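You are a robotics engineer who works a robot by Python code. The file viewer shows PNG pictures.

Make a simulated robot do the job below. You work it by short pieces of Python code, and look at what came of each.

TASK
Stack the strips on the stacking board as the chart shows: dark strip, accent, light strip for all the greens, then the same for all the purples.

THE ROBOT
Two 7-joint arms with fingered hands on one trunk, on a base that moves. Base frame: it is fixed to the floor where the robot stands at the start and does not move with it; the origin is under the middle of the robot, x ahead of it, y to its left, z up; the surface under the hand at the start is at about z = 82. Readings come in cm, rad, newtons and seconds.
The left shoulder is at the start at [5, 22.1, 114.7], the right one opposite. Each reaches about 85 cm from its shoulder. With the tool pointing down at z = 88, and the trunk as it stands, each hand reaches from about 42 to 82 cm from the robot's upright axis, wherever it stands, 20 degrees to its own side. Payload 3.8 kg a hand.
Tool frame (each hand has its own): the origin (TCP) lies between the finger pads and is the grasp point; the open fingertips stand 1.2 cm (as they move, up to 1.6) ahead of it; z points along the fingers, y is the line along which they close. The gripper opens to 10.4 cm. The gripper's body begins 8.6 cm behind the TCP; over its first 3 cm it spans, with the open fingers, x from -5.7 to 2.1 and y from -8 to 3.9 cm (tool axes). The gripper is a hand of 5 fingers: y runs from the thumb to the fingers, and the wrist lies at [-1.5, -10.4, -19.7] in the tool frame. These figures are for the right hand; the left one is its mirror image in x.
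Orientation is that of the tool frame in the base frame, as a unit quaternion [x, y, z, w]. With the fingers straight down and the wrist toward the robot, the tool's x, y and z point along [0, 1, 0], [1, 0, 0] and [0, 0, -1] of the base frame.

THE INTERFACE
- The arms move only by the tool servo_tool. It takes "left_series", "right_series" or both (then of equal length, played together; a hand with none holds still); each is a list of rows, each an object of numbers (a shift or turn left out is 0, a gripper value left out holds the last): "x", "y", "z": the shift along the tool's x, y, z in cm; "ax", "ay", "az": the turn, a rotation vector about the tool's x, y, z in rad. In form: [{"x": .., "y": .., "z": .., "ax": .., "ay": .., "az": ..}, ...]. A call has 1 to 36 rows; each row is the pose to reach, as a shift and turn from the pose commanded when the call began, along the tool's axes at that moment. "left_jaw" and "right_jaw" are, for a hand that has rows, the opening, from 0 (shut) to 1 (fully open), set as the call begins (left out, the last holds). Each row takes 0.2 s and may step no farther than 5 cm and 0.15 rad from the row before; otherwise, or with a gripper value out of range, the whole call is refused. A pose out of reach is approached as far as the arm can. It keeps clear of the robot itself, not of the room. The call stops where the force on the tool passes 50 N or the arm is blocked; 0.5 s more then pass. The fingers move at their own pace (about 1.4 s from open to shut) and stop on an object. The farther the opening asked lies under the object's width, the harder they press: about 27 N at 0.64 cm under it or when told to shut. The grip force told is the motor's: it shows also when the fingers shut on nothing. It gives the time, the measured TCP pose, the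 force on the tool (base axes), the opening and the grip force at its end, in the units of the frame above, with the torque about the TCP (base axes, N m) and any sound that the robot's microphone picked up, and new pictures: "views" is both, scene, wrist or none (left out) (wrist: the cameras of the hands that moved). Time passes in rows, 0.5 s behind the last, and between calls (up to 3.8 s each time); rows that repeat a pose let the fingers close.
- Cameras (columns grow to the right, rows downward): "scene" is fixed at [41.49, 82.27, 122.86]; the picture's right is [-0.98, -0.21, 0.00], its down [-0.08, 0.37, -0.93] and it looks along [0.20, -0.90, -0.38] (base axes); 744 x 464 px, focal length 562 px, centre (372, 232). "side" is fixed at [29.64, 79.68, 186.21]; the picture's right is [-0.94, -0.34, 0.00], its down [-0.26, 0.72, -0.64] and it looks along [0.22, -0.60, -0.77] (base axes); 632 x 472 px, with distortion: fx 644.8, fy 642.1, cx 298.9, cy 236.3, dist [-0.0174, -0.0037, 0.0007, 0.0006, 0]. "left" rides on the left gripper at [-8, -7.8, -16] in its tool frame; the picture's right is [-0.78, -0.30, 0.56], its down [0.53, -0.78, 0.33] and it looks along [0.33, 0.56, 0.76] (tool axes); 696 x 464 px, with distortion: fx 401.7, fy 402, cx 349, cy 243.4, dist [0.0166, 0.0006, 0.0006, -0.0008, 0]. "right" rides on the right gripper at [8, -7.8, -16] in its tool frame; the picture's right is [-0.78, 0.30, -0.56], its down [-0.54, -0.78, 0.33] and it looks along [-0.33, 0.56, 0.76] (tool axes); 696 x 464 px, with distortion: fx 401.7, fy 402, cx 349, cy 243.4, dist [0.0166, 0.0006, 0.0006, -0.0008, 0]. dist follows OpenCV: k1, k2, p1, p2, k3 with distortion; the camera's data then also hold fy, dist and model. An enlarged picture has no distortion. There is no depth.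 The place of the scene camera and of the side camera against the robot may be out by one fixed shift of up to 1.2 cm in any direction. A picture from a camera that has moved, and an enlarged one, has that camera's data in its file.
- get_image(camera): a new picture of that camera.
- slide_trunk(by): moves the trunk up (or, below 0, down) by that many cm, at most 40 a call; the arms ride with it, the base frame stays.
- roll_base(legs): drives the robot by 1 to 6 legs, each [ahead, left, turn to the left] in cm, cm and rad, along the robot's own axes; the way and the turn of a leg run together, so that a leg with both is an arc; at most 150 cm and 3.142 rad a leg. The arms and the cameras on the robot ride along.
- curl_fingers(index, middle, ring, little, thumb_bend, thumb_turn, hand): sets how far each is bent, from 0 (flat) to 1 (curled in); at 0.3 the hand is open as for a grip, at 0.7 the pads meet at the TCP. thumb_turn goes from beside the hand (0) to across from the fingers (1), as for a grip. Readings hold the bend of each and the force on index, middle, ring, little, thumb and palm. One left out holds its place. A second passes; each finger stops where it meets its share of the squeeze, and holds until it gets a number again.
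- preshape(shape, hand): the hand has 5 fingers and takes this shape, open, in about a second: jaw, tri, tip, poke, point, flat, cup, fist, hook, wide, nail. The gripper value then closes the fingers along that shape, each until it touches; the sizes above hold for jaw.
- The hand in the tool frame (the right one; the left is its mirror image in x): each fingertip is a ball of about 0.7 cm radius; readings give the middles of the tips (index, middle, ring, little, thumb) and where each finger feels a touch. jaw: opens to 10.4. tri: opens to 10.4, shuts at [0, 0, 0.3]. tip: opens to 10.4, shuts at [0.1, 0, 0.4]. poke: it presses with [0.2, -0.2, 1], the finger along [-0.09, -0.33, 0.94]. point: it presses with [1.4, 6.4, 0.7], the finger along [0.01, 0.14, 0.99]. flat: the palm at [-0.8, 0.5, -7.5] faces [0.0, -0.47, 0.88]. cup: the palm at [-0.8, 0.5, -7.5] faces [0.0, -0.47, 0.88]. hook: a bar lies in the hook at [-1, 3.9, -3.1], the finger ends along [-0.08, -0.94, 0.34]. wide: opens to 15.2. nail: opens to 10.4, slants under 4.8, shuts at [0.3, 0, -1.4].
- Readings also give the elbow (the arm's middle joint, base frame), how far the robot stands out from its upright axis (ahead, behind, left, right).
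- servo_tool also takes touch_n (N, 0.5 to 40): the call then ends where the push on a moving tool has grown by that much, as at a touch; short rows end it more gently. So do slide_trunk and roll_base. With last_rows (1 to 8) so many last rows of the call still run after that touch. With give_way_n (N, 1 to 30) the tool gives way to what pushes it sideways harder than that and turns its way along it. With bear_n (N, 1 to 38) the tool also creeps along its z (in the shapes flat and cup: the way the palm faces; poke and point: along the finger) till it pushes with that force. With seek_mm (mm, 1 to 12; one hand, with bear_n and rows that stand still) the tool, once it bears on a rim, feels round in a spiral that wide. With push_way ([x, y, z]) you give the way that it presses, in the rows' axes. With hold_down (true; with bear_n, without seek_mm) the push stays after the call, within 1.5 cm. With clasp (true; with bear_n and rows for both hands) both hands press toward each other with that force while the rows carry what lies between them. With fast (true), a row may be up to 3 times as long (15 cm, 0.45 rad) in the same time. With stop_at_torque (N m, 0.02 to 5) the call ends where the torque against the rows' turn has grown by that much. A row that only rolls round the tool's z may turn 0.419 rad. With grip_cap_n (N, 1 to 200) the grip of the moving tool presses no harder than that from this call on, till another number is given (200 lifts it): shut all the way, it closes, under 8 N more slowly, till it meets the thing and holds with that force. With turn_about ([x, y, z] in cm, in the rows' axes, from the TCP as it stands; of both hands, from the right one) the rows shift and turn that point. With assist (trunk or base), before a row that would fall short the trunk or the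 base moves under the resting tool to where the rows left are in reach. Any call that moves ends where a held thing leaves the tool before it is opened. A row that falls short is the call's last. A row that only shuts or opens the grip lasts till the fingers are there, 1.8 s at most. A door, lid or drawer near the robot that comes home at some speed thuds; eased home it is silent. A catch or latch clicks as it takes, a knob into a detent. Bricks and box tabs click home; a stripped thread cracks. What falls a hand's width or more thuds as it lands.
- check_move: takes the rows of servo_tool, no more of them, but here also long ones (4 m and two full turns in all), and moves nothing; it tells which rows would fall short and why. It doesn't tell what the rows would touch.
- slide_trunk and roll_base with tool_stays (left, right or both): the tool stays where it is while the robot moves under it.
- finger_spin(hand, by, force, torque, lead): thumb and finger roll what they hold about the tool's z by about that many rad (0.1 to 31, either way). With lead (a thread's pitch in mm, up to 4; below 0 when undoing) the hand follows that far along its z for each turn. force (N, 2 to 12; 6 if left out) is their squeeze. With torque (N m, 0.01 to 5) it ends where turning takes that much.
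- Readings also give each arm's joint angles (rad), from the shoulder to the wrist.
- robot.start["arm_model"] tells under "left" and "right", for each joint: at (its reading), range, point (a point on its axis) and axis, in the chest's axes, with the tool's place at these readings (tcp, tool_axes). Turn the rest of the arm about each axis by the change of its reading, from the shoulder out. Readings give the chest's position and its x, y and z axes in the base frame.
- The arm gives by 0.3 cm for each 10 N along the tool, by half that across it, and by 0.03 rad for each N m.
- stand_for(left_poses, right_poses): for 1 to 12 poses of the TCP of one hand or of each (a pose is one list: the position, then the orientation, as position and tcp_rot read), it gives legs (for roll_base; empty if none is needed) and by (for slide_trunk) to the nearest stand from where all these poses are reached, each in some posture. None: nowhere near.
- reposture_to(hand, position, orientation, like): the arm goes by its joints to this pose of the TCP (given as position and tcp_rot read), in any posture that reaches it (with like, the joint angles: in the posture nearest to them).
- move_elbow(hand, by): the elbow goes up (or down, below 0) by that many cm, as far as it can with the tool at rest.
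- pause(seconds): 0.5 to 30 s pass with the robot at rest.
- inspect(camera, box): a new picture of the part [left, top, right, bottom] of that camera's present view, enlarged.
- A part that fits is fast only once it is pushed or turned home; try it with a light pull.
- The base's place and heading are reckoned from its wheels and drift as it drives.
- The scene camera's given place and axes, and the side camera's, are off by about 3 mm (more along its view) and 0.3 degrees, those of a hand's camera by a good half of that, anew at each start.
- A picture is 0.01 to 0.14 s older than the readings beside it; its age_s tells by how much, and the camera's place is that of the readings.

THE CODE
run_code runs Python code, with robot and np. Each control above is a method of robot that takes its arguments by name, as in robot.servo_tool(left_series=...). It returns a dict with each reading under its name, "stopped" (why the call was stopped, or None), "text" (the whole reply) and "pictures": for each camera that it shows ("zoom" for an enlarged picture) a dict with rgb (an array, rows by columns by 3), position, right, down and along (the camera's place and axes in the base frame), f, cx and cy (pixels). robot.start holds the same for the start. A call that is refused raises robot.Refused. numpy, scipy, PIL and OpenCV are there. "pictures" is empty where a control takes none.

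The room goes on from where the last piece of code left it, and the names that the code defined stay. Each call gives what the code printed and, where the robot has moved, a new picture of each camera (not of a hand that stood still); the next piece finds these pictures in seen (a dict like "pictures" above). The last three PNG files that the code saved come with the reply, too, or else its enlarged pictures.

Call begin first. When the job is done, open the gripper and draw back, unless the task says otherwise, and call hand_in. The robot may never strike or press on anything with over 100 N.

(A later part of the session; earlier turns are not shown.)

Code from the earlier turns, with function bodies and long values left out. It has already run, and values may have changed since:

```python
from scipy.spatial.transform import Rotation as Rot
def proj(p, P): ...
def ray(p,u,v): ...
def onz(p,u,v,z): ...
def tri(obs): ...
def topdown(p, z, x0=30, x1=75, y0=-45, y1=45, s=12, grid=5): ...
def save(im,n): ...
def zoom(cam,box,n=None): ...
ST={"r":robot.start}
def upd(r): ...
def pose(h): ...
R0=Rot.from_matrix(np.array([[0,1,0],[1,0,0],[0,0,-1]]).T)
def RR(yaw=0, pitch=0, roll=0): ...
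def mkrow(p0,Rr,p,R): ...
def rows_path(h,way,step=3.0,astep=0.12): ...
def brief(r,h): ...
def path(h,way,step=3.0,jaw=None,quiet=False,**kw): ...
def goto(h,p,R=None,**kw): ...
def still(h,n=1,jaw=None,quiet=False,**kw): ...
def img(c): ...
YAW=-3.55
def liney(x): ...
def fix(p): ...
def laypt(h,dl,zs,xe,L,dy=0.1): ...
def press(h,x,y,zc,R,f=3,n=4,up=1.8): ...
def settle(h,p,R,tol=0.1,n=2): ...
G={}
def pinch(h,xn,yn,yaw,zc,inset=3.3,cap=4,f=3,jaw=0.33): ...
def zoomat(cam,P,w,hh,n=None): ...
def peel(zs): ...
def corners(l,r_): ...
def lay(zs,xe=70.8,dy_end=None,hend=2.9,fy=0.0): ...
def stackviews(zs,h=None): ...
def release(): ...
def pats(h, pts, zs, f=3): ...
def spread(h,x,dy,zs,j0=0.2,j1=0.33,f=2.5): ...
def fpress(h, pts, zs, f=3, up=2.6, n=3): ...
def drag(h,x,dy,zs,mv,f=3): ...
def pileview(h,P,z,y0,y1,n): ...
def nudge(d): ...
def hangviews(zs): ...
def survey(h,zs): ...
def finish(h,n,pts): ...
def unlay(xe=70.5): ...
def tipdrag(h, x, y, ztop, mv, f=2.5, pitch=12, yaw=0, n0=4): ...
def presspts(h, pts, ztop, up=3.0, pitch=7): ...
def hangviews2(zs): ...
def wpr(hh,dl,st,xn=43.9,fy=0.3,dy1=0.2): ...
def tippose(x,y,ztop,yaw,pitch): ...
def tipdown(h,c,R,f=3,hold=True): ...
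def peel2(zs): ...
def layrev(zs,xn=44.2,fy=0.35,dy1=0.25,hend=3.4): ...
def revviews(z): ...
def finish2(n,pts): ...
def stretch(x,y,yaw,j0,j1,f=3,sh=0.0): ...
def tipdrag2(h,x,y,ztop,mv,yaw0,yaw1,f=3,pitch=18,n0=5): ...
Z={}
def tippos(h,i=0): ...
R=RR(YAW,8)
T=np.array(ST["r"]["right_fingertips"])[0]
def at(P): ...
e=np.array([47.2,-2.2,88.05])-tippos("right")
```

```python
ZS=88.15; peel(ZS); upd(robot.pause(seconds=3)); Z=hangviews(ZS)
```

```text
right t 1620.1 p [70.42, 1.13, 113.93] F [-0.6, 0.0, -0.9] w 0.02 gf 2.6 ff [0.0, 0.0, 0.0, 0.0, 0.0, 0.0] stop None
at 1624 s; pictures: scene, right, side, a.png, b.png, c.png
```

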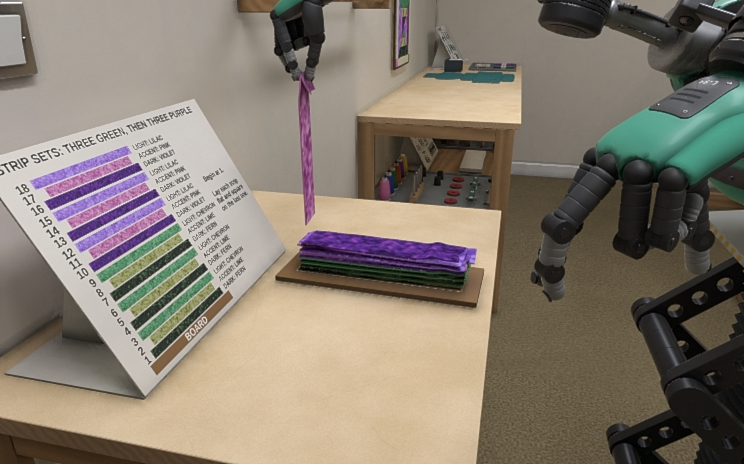

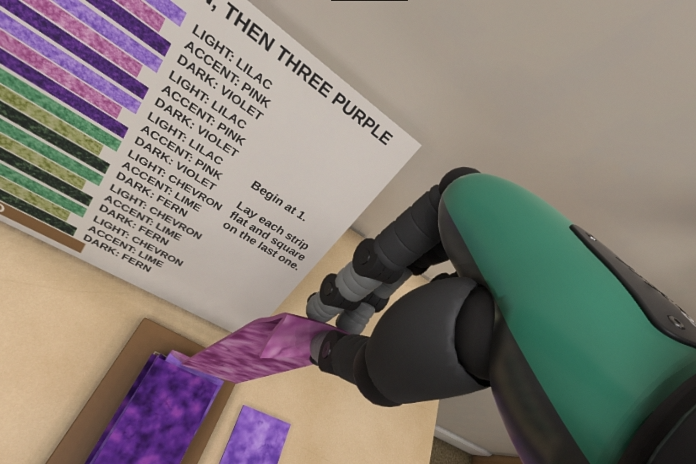

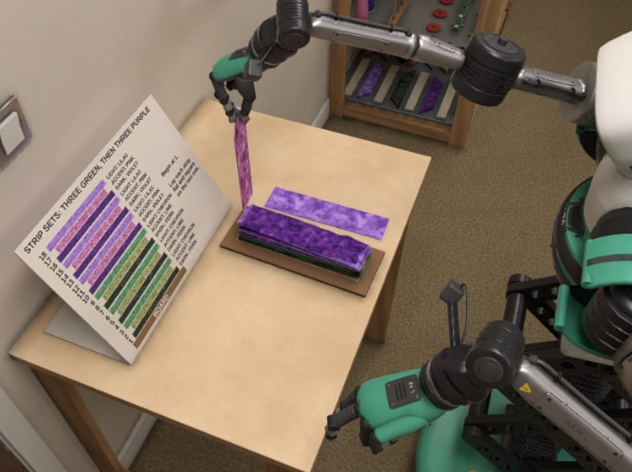

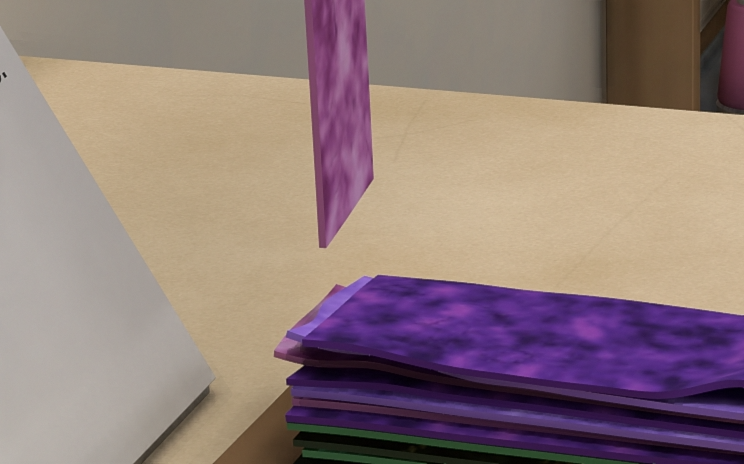

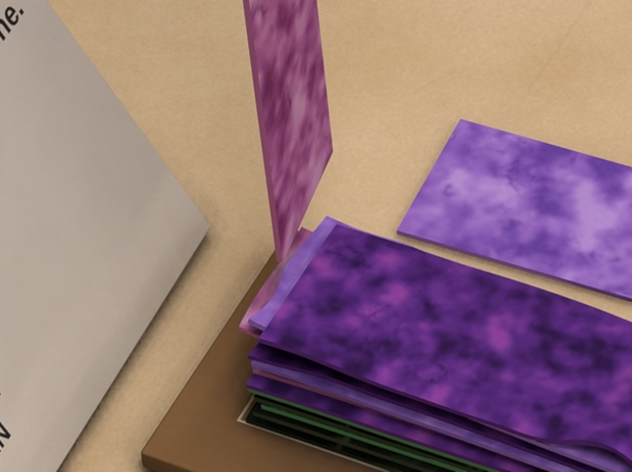

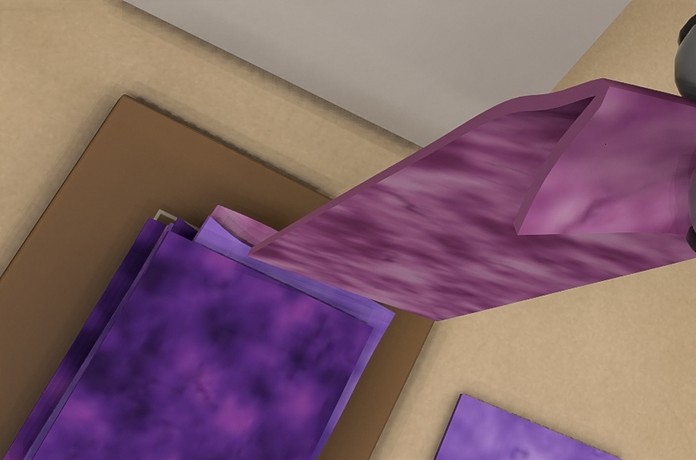

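```python
print("top strip far corners")
print(tri([(Z["a"],303,339),(Z["b"],259,338),(Z["c"],167,232)]))
print(tri([(Z["a"],379,275),(Z["b"],337,224),(Z["c"],372,325)]))
corners([(323,247),(281,266),(251,252)],[(373,179),(332,152),(438,319)])
```

```text
top strip far corners
(array([70.05,  4.59, 88.29]), [array([ 2. , -2.4]), array([-3.7,  3.1]), array([2.4, 2.9])])
(array([69.8 , -1.74, 87.8 ]), [array([ 1.1, -1.8]), array([-4.6,  2.9]), array([2.1, 4.9])])
[69.94  2.75 90.38] [array([2.7, 0.4]), array([-6.1, -0.6]), array([-0.6,  5.5])]
[70.15 -2.61 90.61] [array([ 1.2, -1.3]), array([-3.8,  2.3]), array([1.9, 3.8])]
mid-tcp [ -0.37  -1.06 -23.43] yaw 2.3 width 5.37
at 1624 s; pictures: none, as the robot has not moved
```

```python
ZS=88.1; lay(ZS+0.05,xe=70.75,fy=0.2,hend=3.6,dy_end=G["dy"]+0.4); stackviews(ZS+0.1)
Zs=fix(zoomat("side",(57,2,87),190,140,"c.png"))
```

```text
right t 1634.9 p [50.39, 2.72, 92.79] F [-0.1, -0.3, 0.4] w 0.02 gf 3.4 ff [0.0, 0.1, 0.0, 0.0, 0.1, 0.0] stop None
at 1636 s; pictures: scene, right, side, a.png, b.png, c.png
```

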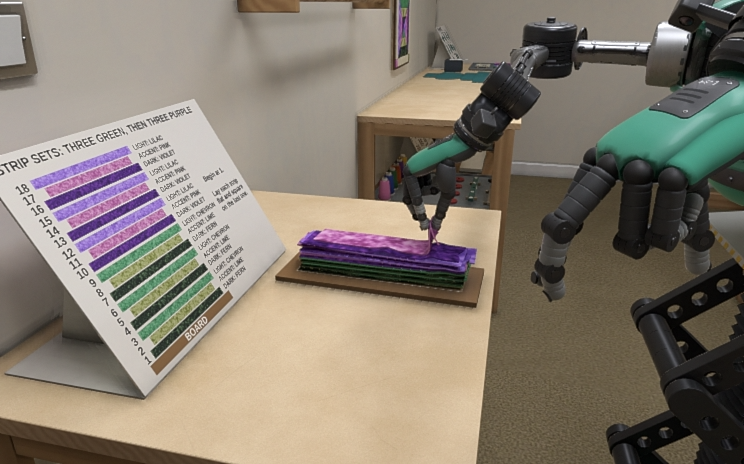

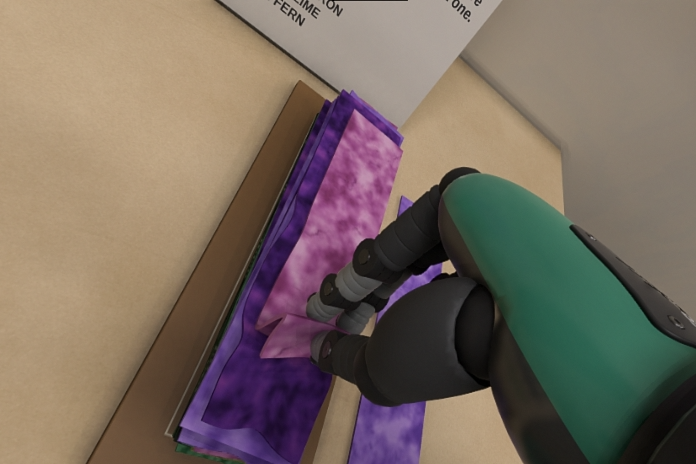

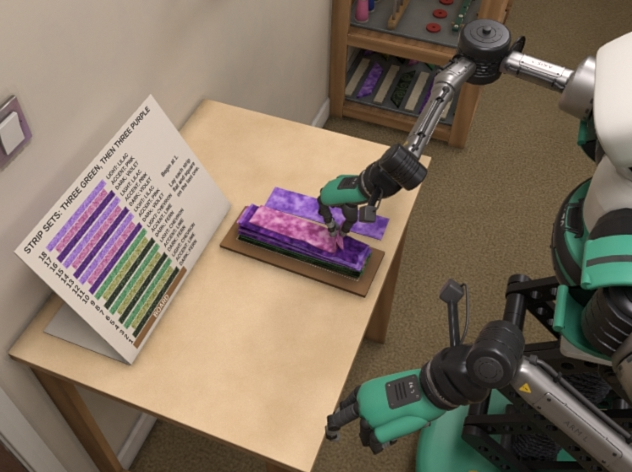

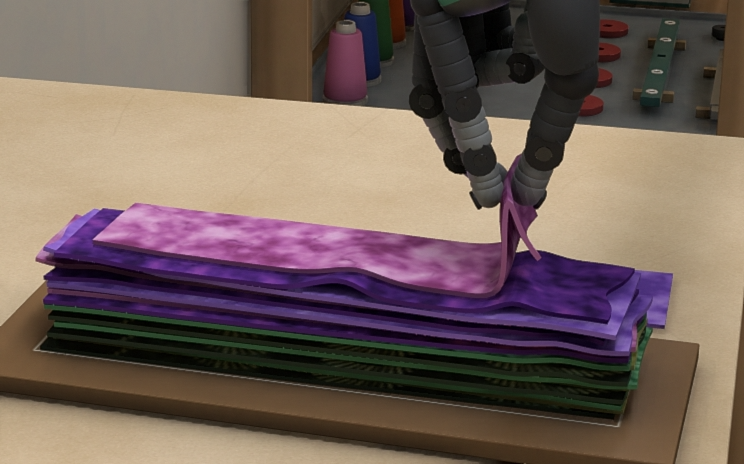

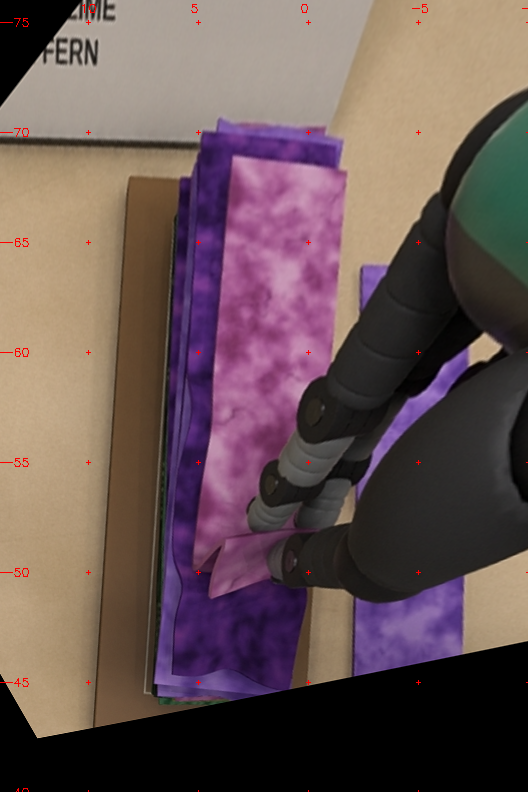

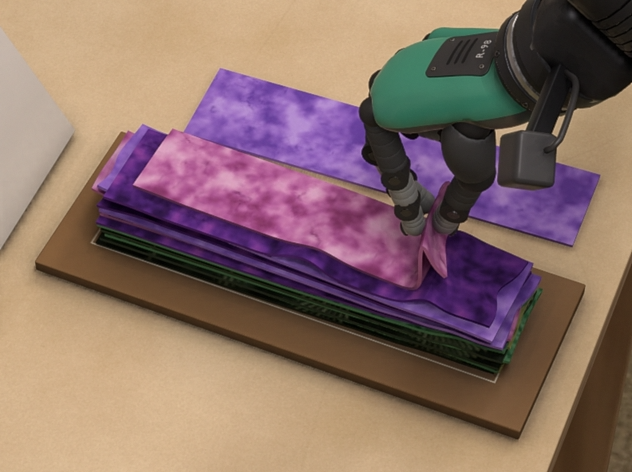

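```python
unlay()
lay(ZS-0.1,xe=71.6,fy=0.8,hend=3.8,dy_end=G["dy"]+0.4); stackviews(ZS+0.1)
Zs=fix(zoomat("side",(57,2,87),190,140,"c.png"))
```

```text
right t 1656.6 p [51.36, 2.35, 92.56] F [0.9, 0.9, -0.5] w 0.02 gf 2.6 ff [0.1, 0.1, 0.0, 0.0, 0.0, 0.0] stop None
at 1657 s; pictures: scene, right, side, a.png, b.png, c.png
```

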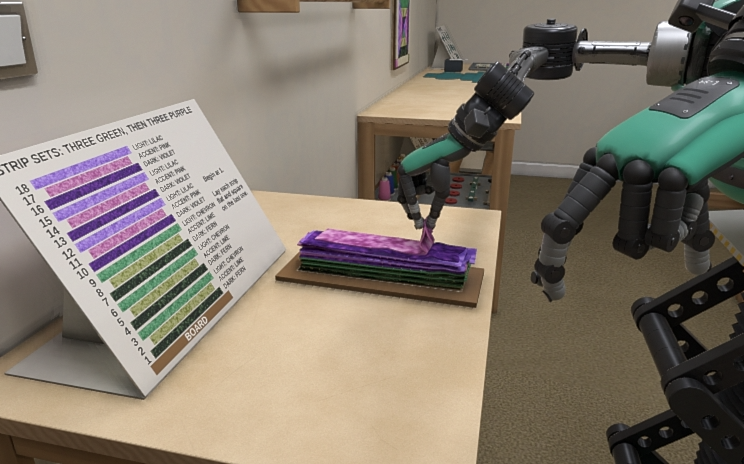

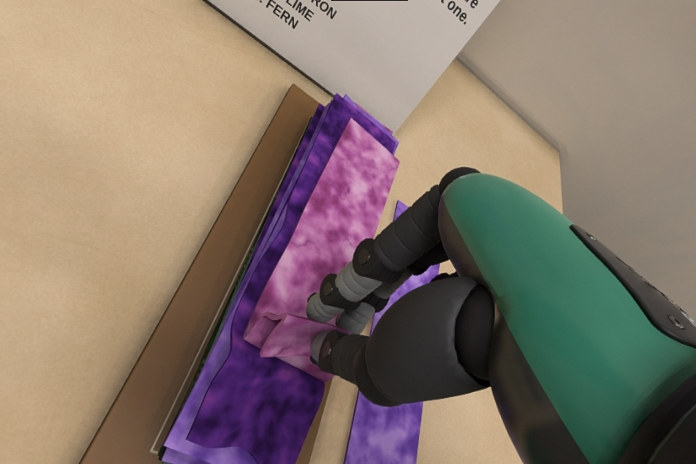

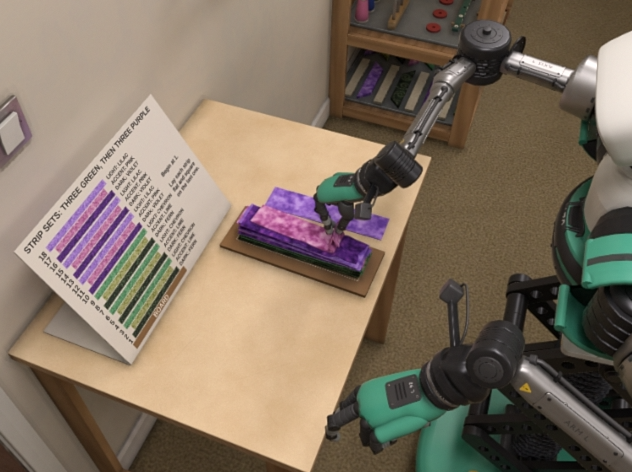

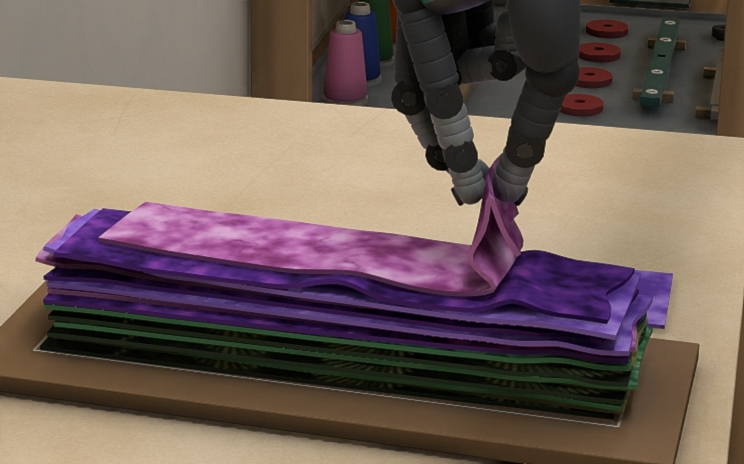

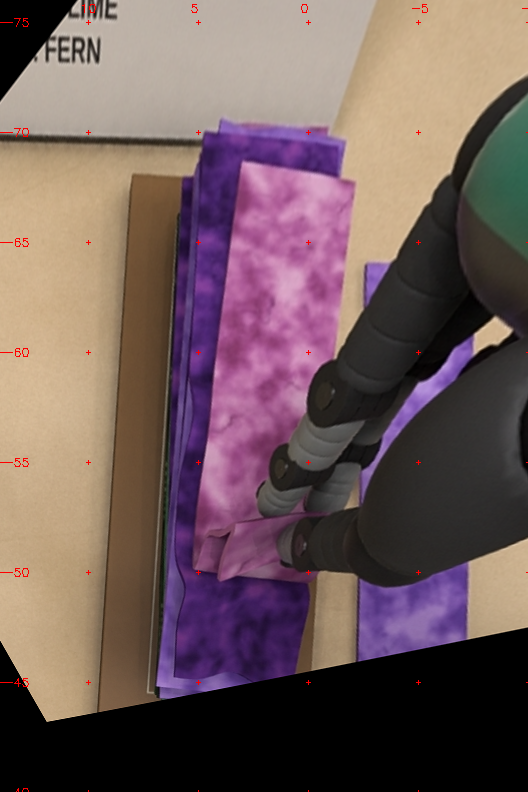

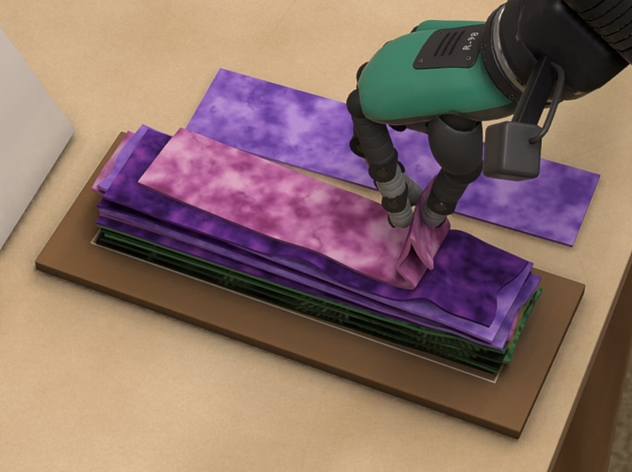

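```python
unlay()
def laywp(hh,dl,zs,xe,fy,dy1,hend=3.6):
    off=G["off"]; L=G["L"]; dyaw=YAW-G["tw"]; dy0=-off[1]+fy
    s=np.clip((L-hh)/(L-hend),0,1)
    q=laypt(hh,dl,zs,xe,L,dy=dy0*(1-s)+dy1*s); q[0]-=off[0]*(1-s)
    return q,RR(YAW+dyaw*(1-0.5*s))
L=G["L"]; A=dict(zs=88.1,xe=70.6,fy=0.3,dy1=G["dy"]+0.4)
goto("right",*laywp(L+1.5,1.5,**A),step=0.5,quiet=True); upd(robot.pause(seconds=3))
goto("right",*laywp(L+0.6,0.6,**A),step=0.3); upd(robot.pause(seconds=2))
Z=hangviews(87.5)
```

```text
right t 1673.9 p [70.43, 1.58, 112.96] F [1.6, -0.1, 1.0] w 0.02 gf 3.2 ff [0.0, 0.1, 0.1, 0.1, 0.1, 0.0] stop None
at 1677 s; pictures: scene, right, side, a.png, b.png, c.png
```

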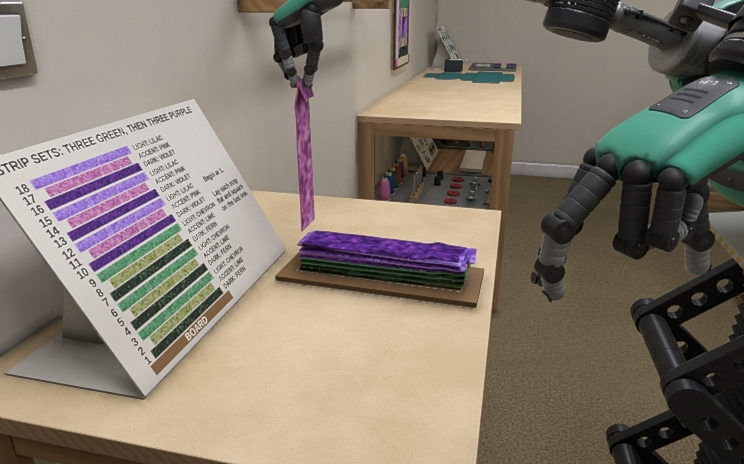

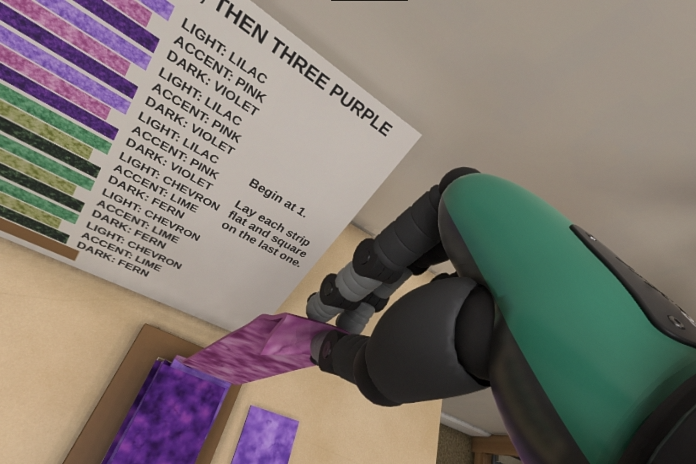

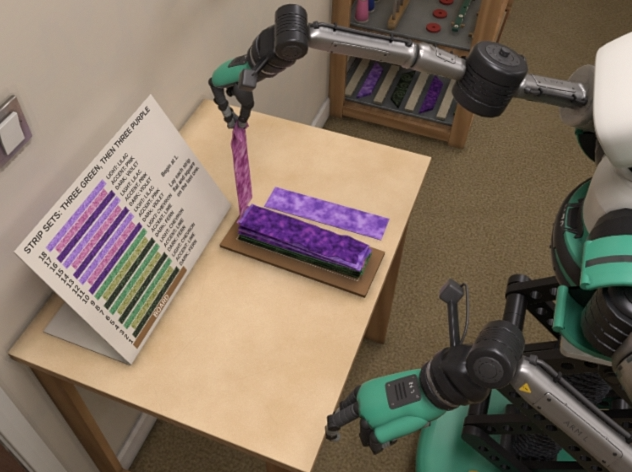

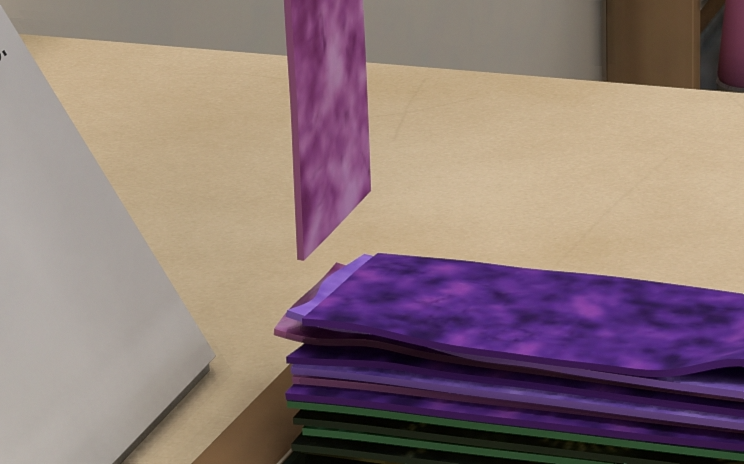

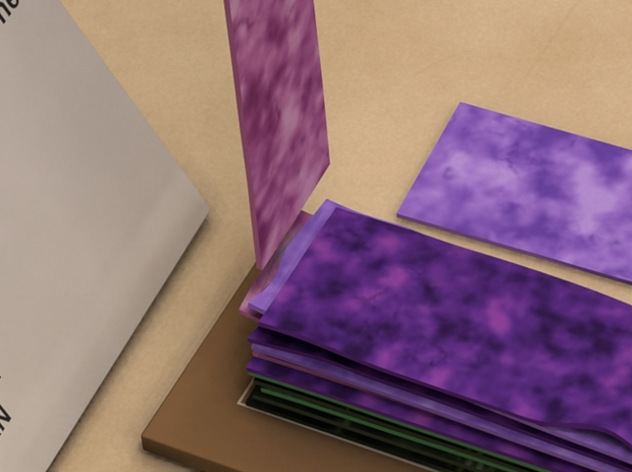

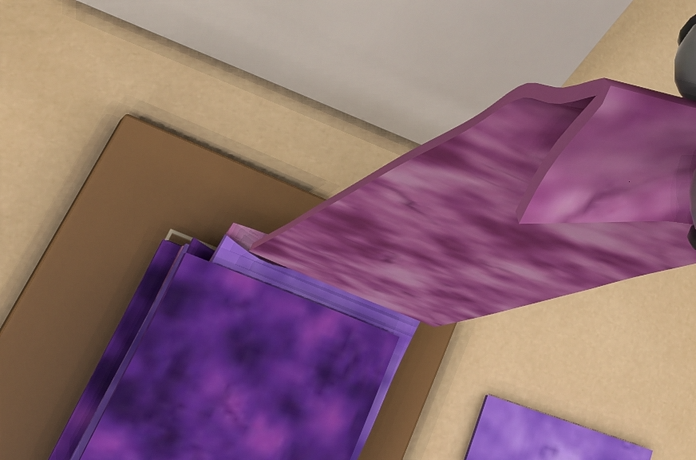

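```python
print(ST["r"]["text"][:1500])
goto("right",(67,1.5,114.5),RR(YAW-5),step=0.5)
r=upd(robot.slide_trunk(by=9,tool_stays="right")); print(r["text"][:900])
p,R=pose("right")
q,Rq=laywp(L+0.6,0.6,**A); print(q)
print(robot.check_move(right_series=[mkrow(p,R,q+[1.5,1,1],Rq)])["text"])
```

```text
time_s: 1675.9
left_position: [32.06, 43.87, 106.01]
left_tcp_rot: [0.536, 0.844, 0.0, -0.003]
left_contact_force: [0.2, 0.3, 0.0]
left_mean force: [0.02, -0.09, -0.03]
left_wrist_torque: [0.02, 0.0, -0.01]
left_grip_width: 9.66
left_grip_force: 0.1
left_shape: tri
left_bend: [0.3, 0.3, 0.95, 0.96, 0.34, 0.97]
left_finger forces: [0.0, 0.0, 0.1, 0.0, 0.1, 0.0]
left_fingertips: [[-0.87, 5.84, 0.23], [0.96, 5.94, 0.4], [2.44, -0.74, -5.66], [3.66, -0.79, -6.1], [0.02, -5.88, 0.08]]
left_joint angles: [1.735, 2.143, -1.176, 2.426, 1.445, -1.377, 0.742]
left_elbow: [-8.71, 48.19, 115.93]
right_position: [70.41, 1.61, 112.95]
right_tcp_rot: [0.747, 0.665, 0.0, 0.001]
right_contact_force: [0.3, -0.2, -0.5]
right_mean force: [-0.1, 0.01, -0.24]
right_wrist_torque: [0.02, -0.04, -0.01]
right_grip_width: 0.02
right_grip_force: 3.2
right_shape: tri
right_bend: [0.7, 0.7, 0.98, 0.99, 0.7, 1.0]
right_finger forces: [0.1, 0.0, 0.0, 0.0, 0.0, 0.0]
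right_fingertips: [[0.96, 0.21, 0.48], [-0.85, 0.43, 0.51], [-2.47, -0.55, -6.0], [-3.67, -0.73, -6.64], [0.05, -1.29, 0.47]]
right_joint angles: [2.002, -0.311, -1.395, 0.147, 1.171, -1.318, 0.586]
right_elbow: [30.67, -10.05, 123.49]
trunk travel left (down, up): [-23.1, 22.5]
robot x, y, heading: [-0.2, -0.67, 0.001]
stands out: [74.7, 31.6, 54.9, 29.8]
chest position: [0.9, -0.0, 115.64]
chest axes: [[0.9907, 0.0, -0.136], [0.0, 1.0, -0.0001], [0.136, 0.0001, 0.9907]]
right t 1680.7 p [67.01, 1.58, 114.77] F [0.1, -0.2, -0.6] w 0.02 gf 2.8 ff [0.0, 0.0, 0.0, 0.0, 0.0, 0.0] stop None
time_s: 1682.8
left_position: [31.89, 44.12, 114.99]
left_tcp_rot: [0.536, 0.844, 0.0, -0.003]
left_contact_force: [0.6, 0.4, 0.2]
left_wrist_torque: [0.02, 0.0, -0.05]
left_grip_width: 9.66
left_grip_force: 0.1
left_shape: tri
left_bend: [0.3, 0.3, 0.95, 0.96, 0.34, 0.97]
left_finger forces: [0.0, 0.0, 0.0, 0.0, 0.0, 0.0]
left_fingertips: [[-0.87, 5.84, 0.23], [0.96, 5.94, 0.4], [2.44, -0.74, -5.66], [3.66, -0.79, -6.1], [0.02, -5.88, 0.08]]
left_joint angles: [1.148, 2.203, -0.881, 2.375, 1.515, -1.103, 0.815]
left_elbow: [-10.28, 46.95, 133.53]
right_position: [67.16, 1.6, 114.61]
right_tcp_rot: [0.756, 0.654, 0.0, 0.0]
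right_contact_force: [-0.2, 0.8, 0.2]
right_wrist_torque: [0.0, 0.01, -0.01]
right_grip_width: 0.02
right_grip_force: 2.4
right_shape: tri
right_bend: [0.7, 0.7, 0.98, 0.99, 0.7, 1.0]
right_finger forces: [0.0, 0.1, 0.1, 0.0, 0.0, 0.1]
right_fingertips: [[0.96, 0.21, 0
[ 70.97   2.42 112.13]
right hand would fall short: row 1 (row 1: the arm is stretched; short by 3.1 cm and 0.017 rad; no clear posture reaches the last pose from here; it does with the base 10.0 cm ahead and 0.0 to the left; it does with the tool turned by [0.297, -0.419, 0.0] rad about the base axes; with assist the robot looks for a place from which the rows are in reach)
right fingertips at the last pose, as now bent (base frame): [[72.8, 4.2, 112.8], [72.7, 2.4, 112.7], [71.4, 0.9, 119.2], [71.1, -0.2, 119.8], [71.1, 3.5, 112.8]]
at 1683 s; pictures: scene, right, left, side
```

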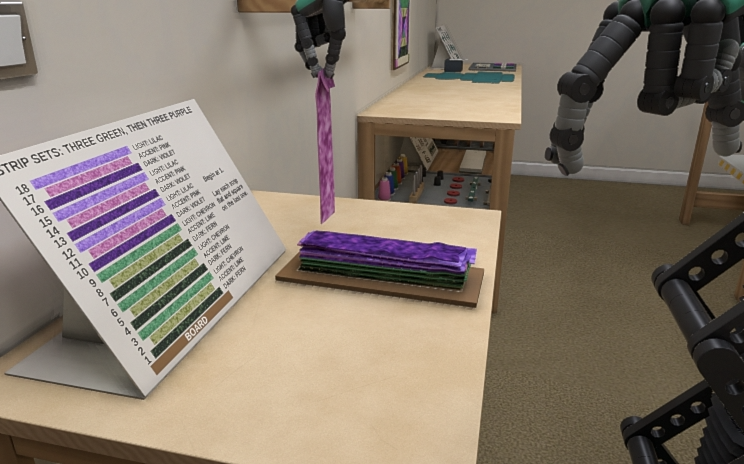

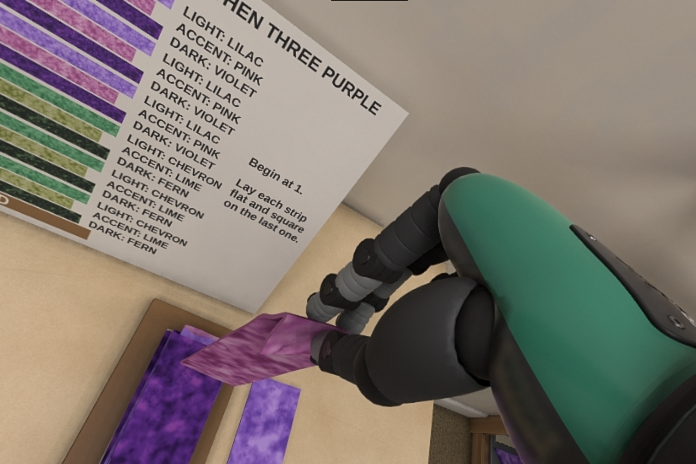

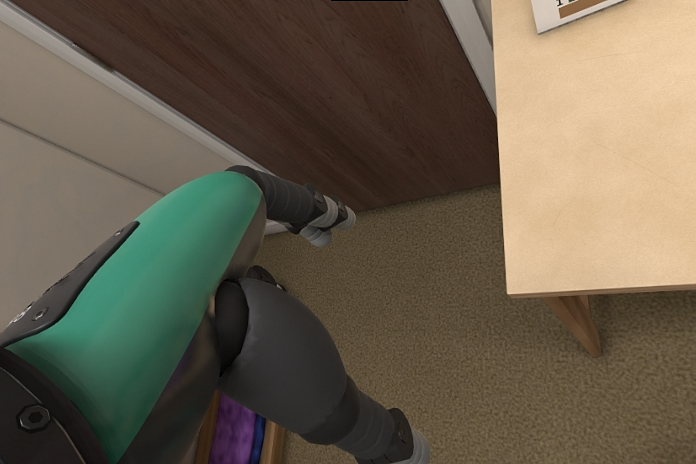

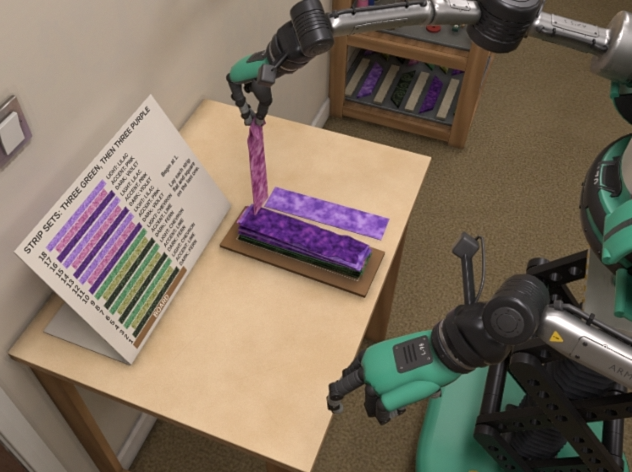

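```python
print([l for l in ST["r"]["text"].split("\n") if "chest" in l or "robot x" in l or "stands" in l])
p,R=pose("right")
for pit in (0,-6,-10,-14):
    Rq=RR(YAW-6,pit)
    print(pit,robot.check_move(right_series=[mkrow(p,R,np.array([71.6,2.8,113.5]),Rq)])["text"][:200])
for P in [(47,-9.5,83.4),(66.5,-10,83.4),(40,3,88)]:
    print(P,robot.check_move(right_series=[mkrow(p,R,np.array(P),R0)])["text"][:200])
```

```text
['robot x, y, heading: [-0.2, -0.67, 0.001]', 'stands out: [71.4, 31.6, 54.2, 29.8]', 'chest position: [-1.49, -0.0, 124.95]', 'chest axes: [[0.9987, 0.0, -0.0503], [0.0, 1.0, -0.0002], [0.0503, 0.0001, 0.9987]]']
0 right hand would fall short: row 1 (row 1: the arm is stretched; short by 2.1 cm and 0.017 rad; no clear posture reaches the last pose from here; it does with the base 10.0 cm ahead and 0.0 to the lef
-6 every row is in reach
right fingertips at the last pose, as now bent (base frame): [[71.9, 3.6, 113.2], [71.8, 1.8, 113.1], [69.9, 0.4, 119.4], [69.5, -0.7, 120.0], [70.3, 2.9, 113.0]]
-10 every row is in reach
right fingertips at the last pose, as now bent (base frame): [[72.0, 3.6, 113.2], [71.9, 1.8, 113.1], [69.5, 0.5, 119.3], [69.1, -0.7, 119.9], [70.3, 2.9, 112.9]]
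-14 every row is in reach
right fingertips at the last pose, as now bent (base frame): [[72.0, 3.6, 113.2], [71.9, 1.8, 113.1], [69.1, 0.6, 119.2], [68.7, -0.6, 119.8], [70.4, 2.9, 112.8]]
(47, -9.5, 83.4) every row is in reach
right fingertips at the last pose, as now bent (base frame): [[47.1, -8.5, 83.0], [47.3, -10.3, 82.9], [46.3, -12.0, 89.4], [46.2, -13.2, 90.0], [45.6, -9.5, 83.0]]
(66.5, -10, 83.4) every row is in reach
right fingertips at the last pose, as now bent (base frame): [[66.6, -9.1, 83.0], [66.8, -10.9, 82.9], [65.8, -12.6, 89.4], [65.7, -13.8, 90.0], [65.1, -10.1, 83.0]]
(40, 3, 88) every row is in reach
right fingertips at the last pose, as now bent (base frame): [[40.1, 4.0, 87.6], [40.3, 2.2, 87.5], [39.3, 0.5, 94.0], [39.2, -0.7, 94.6], [38.6, 3.0, 87.6]]
at 1685 s; pictures: scene, side
```

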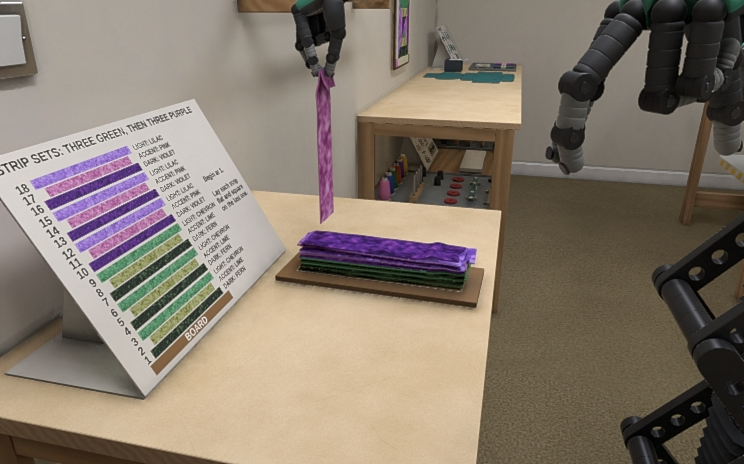

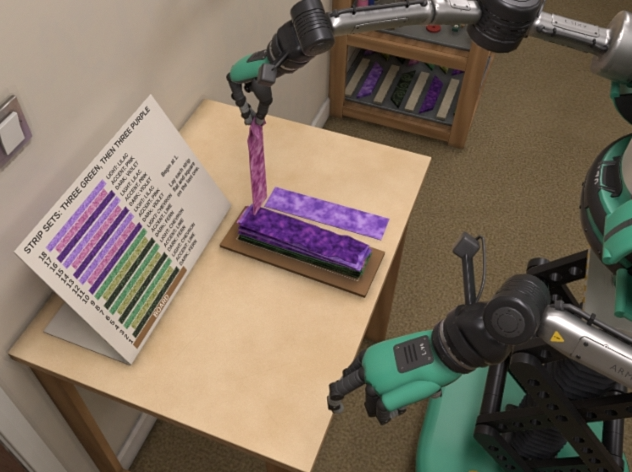

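```python
r=upd(robot.slide_trunk(by=-9,tool_stays="right")); brief(r,"right")
goto("right",(70.0,2.3,113.0),RR(YAW-5,-8),step=0.4); upd(robot.pause(seconds=4))
Z=hangviews(87.5)
```

```text
right t 1689.0 p [67.09, 1.55, 114.72] F [0.1, -0.6, 0.7] w 0.02 gf 3.0 ff [0.0, 0.0, 0.0, 0.0, 0.0, 0.0] stop None
right t 1691.3 p [70.06, 2.29, 112.97] F [-0.3, 0.1, -0.2] w 0.02 gf 3.0 ff [0.0, 0.0, 0.1, 0.0, 0.0, 0.1] stop None
at 1696 s; pictures: scene, right, left, side, a.png, b.png, c.png
```

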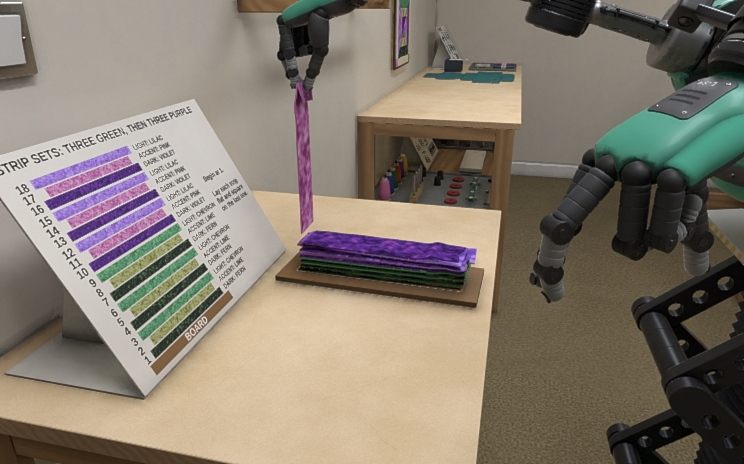

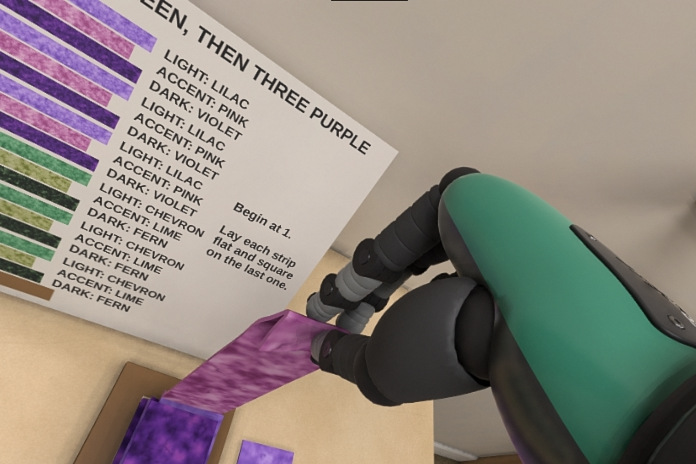

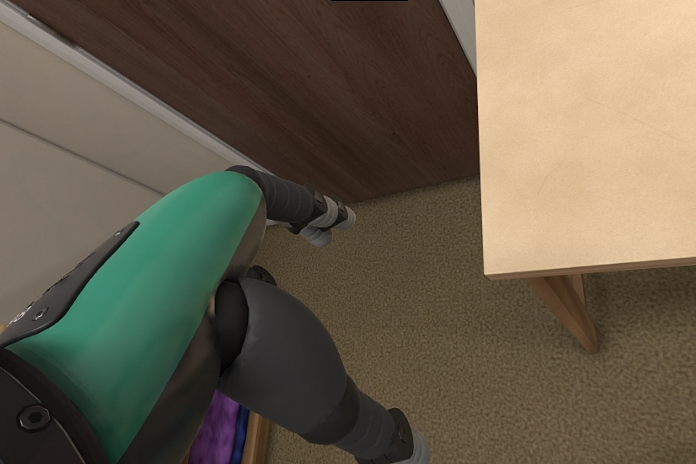

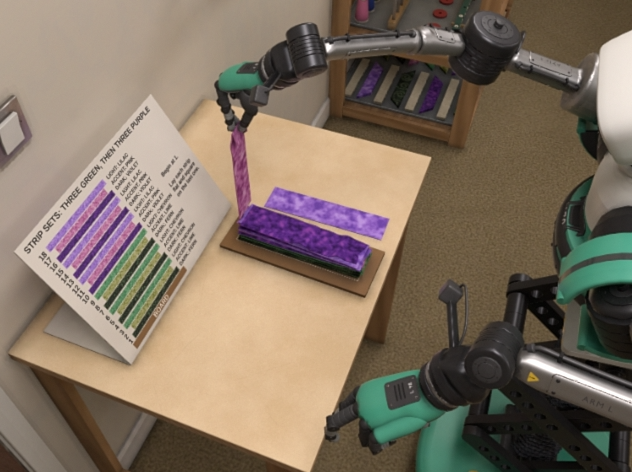

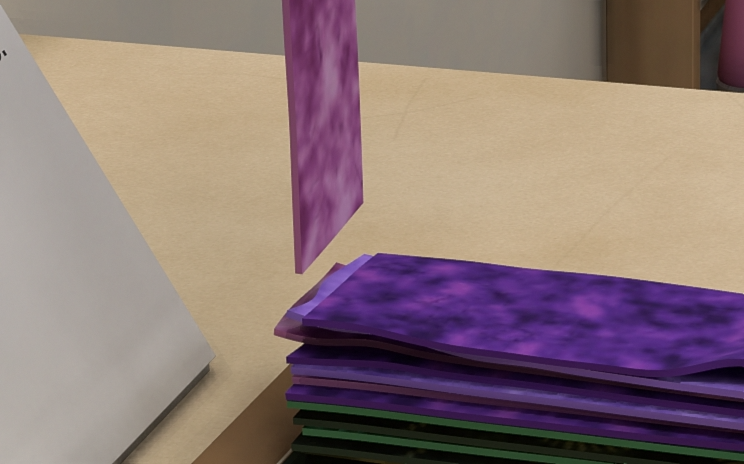

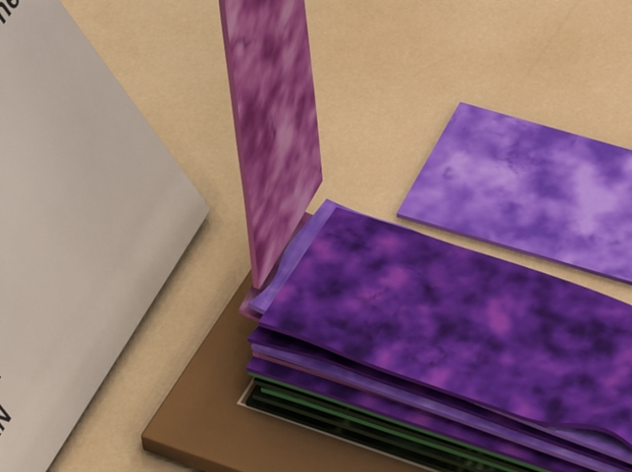

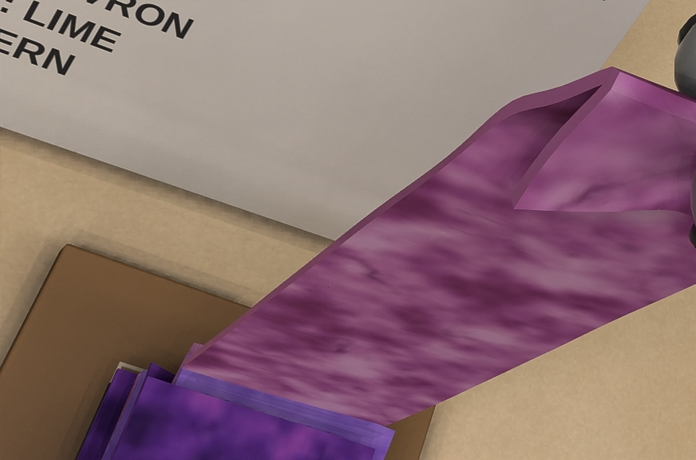

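```python
corners([(298,273),(256,291),(181,366)],[(362,203),(321,181),(386,425)])
def lay3(zs,xe,fy,dy1,yaw0,hend=3.7,pit=-8,start=True):
    off=G["off"]; L=G["L"]=-off[2]-0.8; G["zs"]=zs; dy0=-off[1]+fy
    def wp(hh,dl,st):
        s=np.clip((L-hh)/(L-hend),0,1)
        q=laypt(hh,dl,zs,xe,L,dy=dy0*(1-s)+dy1*s); q[0]-=off[0]*(1-s)
        return (q,RR(YAW+(yaw0-YAW)*(1-0.5*s),pit*(1-s)),st)
    goto("right",*wp(L+1.0,1.0,1)[:2],step=0.3); upd(robot.pause(seconds=2))
    path("right",[wp(*a) for a in [(L+0.6,0.6,0.5),(L-0.2,0,0.4),(L-0.9,1.2,0.5),(L-2.9,2.0,0.8),(16,2.3,1.0)]],quiet=True)
    path("right",[wp(*a) for a in [(10,2.1,1.0),(6,1.7,1.0),(4.5,1.45,1.0),(hend,0.9+0.3*(hend-2.6),0.7)]])
print(G["off"],G["tw"])
```

```text
[70.21  4.26 89.5 ] [array([ 3.4, -1.4]), array([-3.7,  2.2]), array([2.3, 1.2])]
[70.03 -1.17 89.66] [array([ 3. , -1.6]), array([-3.6,  3. ]), array([3.1, 1.2])]
mid-tcp [  0.06  -0.74 -23.4 ] yaw -2.0 width 5.44
[  0.06  -0.74 -23.4 ] -1.9565016416631027
at 1696 s; pictures: none, as the robot has not moved
```

```python
ZS=88.1; lay3(ZS,70.65,0.25,G["dy"]+0.4,YAW-6); stackviews(ZS+0.1)
Zs=fix(zoomat("side",(57,2,87),190,140,"c.png"))
```

```text
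right t 1698.9 p [70.66, 2.07, 112.48] F [0.2, 0.8, 0.4] w 0.02 gf 3.1 ff [0.0, 0.0, 0.1, 0.1, 0.1, 0.0] stop None
right t 1709.6 p [50.58, 2.61, 92.49] F [0.2, -0.2, -0.5] w 0.02 gf 3.5 ff [0.0, 0.0, 0.0, 0.1, 0.0, 0.0] stop None
at 1710 s; pictures: scene, right, side, a.png, b.png, c.png
```

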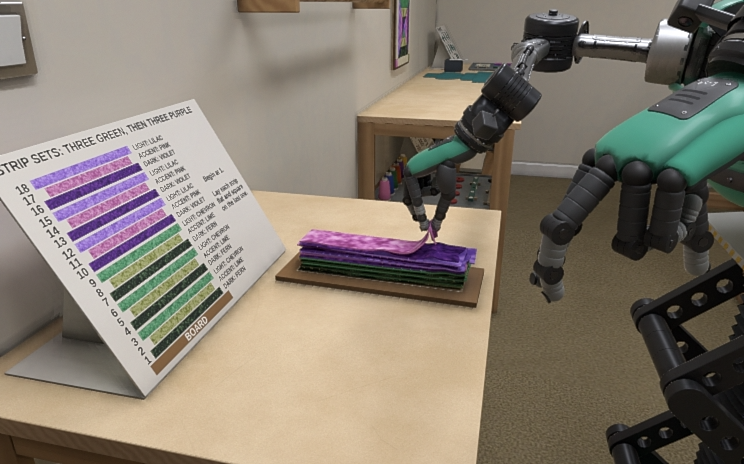

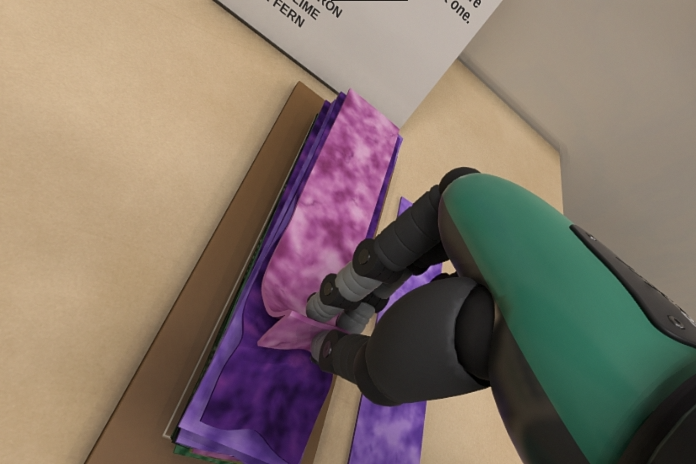

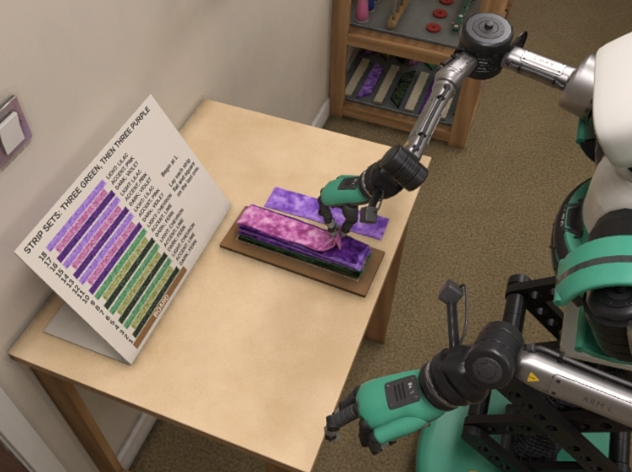

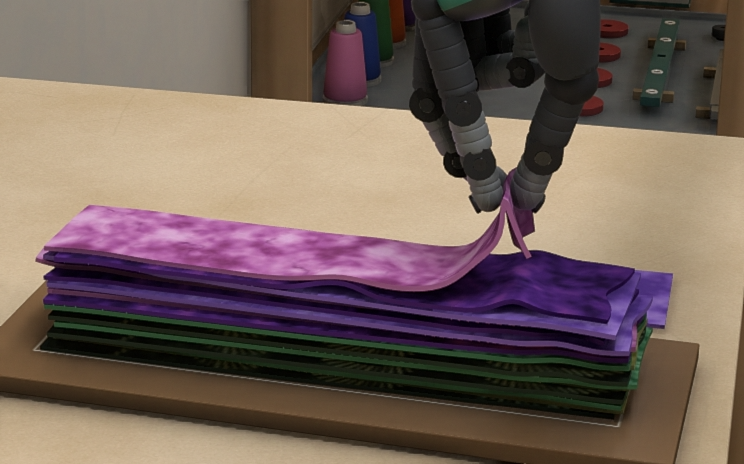

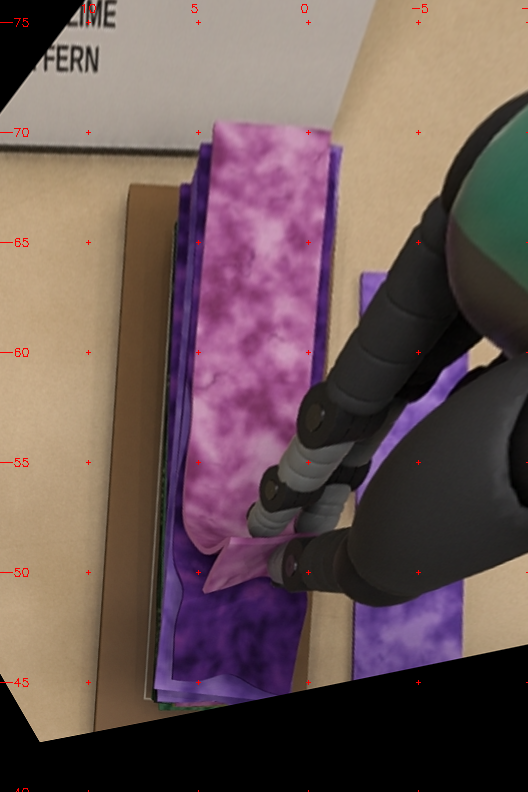

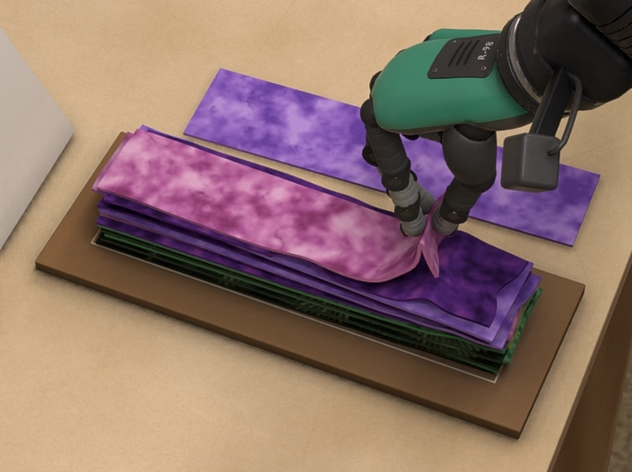

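```python
p,R=pose("right"); goto("right",p+[-1.0,0.0,-0.3],Rot.from_euler("y",20,degrees=True)*R,step=0.2)
zoomat("scene",(56,2,ZS+1),210,130,"d.png")
release(); Z=revviews(88.45)
```

```text
right t 1716.4 p [49.61, 2.53, 92.2] F [0.4, -0.3, 0.3] w 0.02 gf 3.0 ff [0.1, 0.0, 0.1, 0.0, 0.1, 0.0] stop None
right t 1718.7 p [49.62, 2.53, 92.19] F [-0.9, 0.0, -0.1] w 3.54 gf 0.0 ff [0.0, 0.1, 0.0, 0.0, 0.0, 0.1] stop None
at 1721 s; pictures: scene, right, side, a.png, b.png, c.png
```

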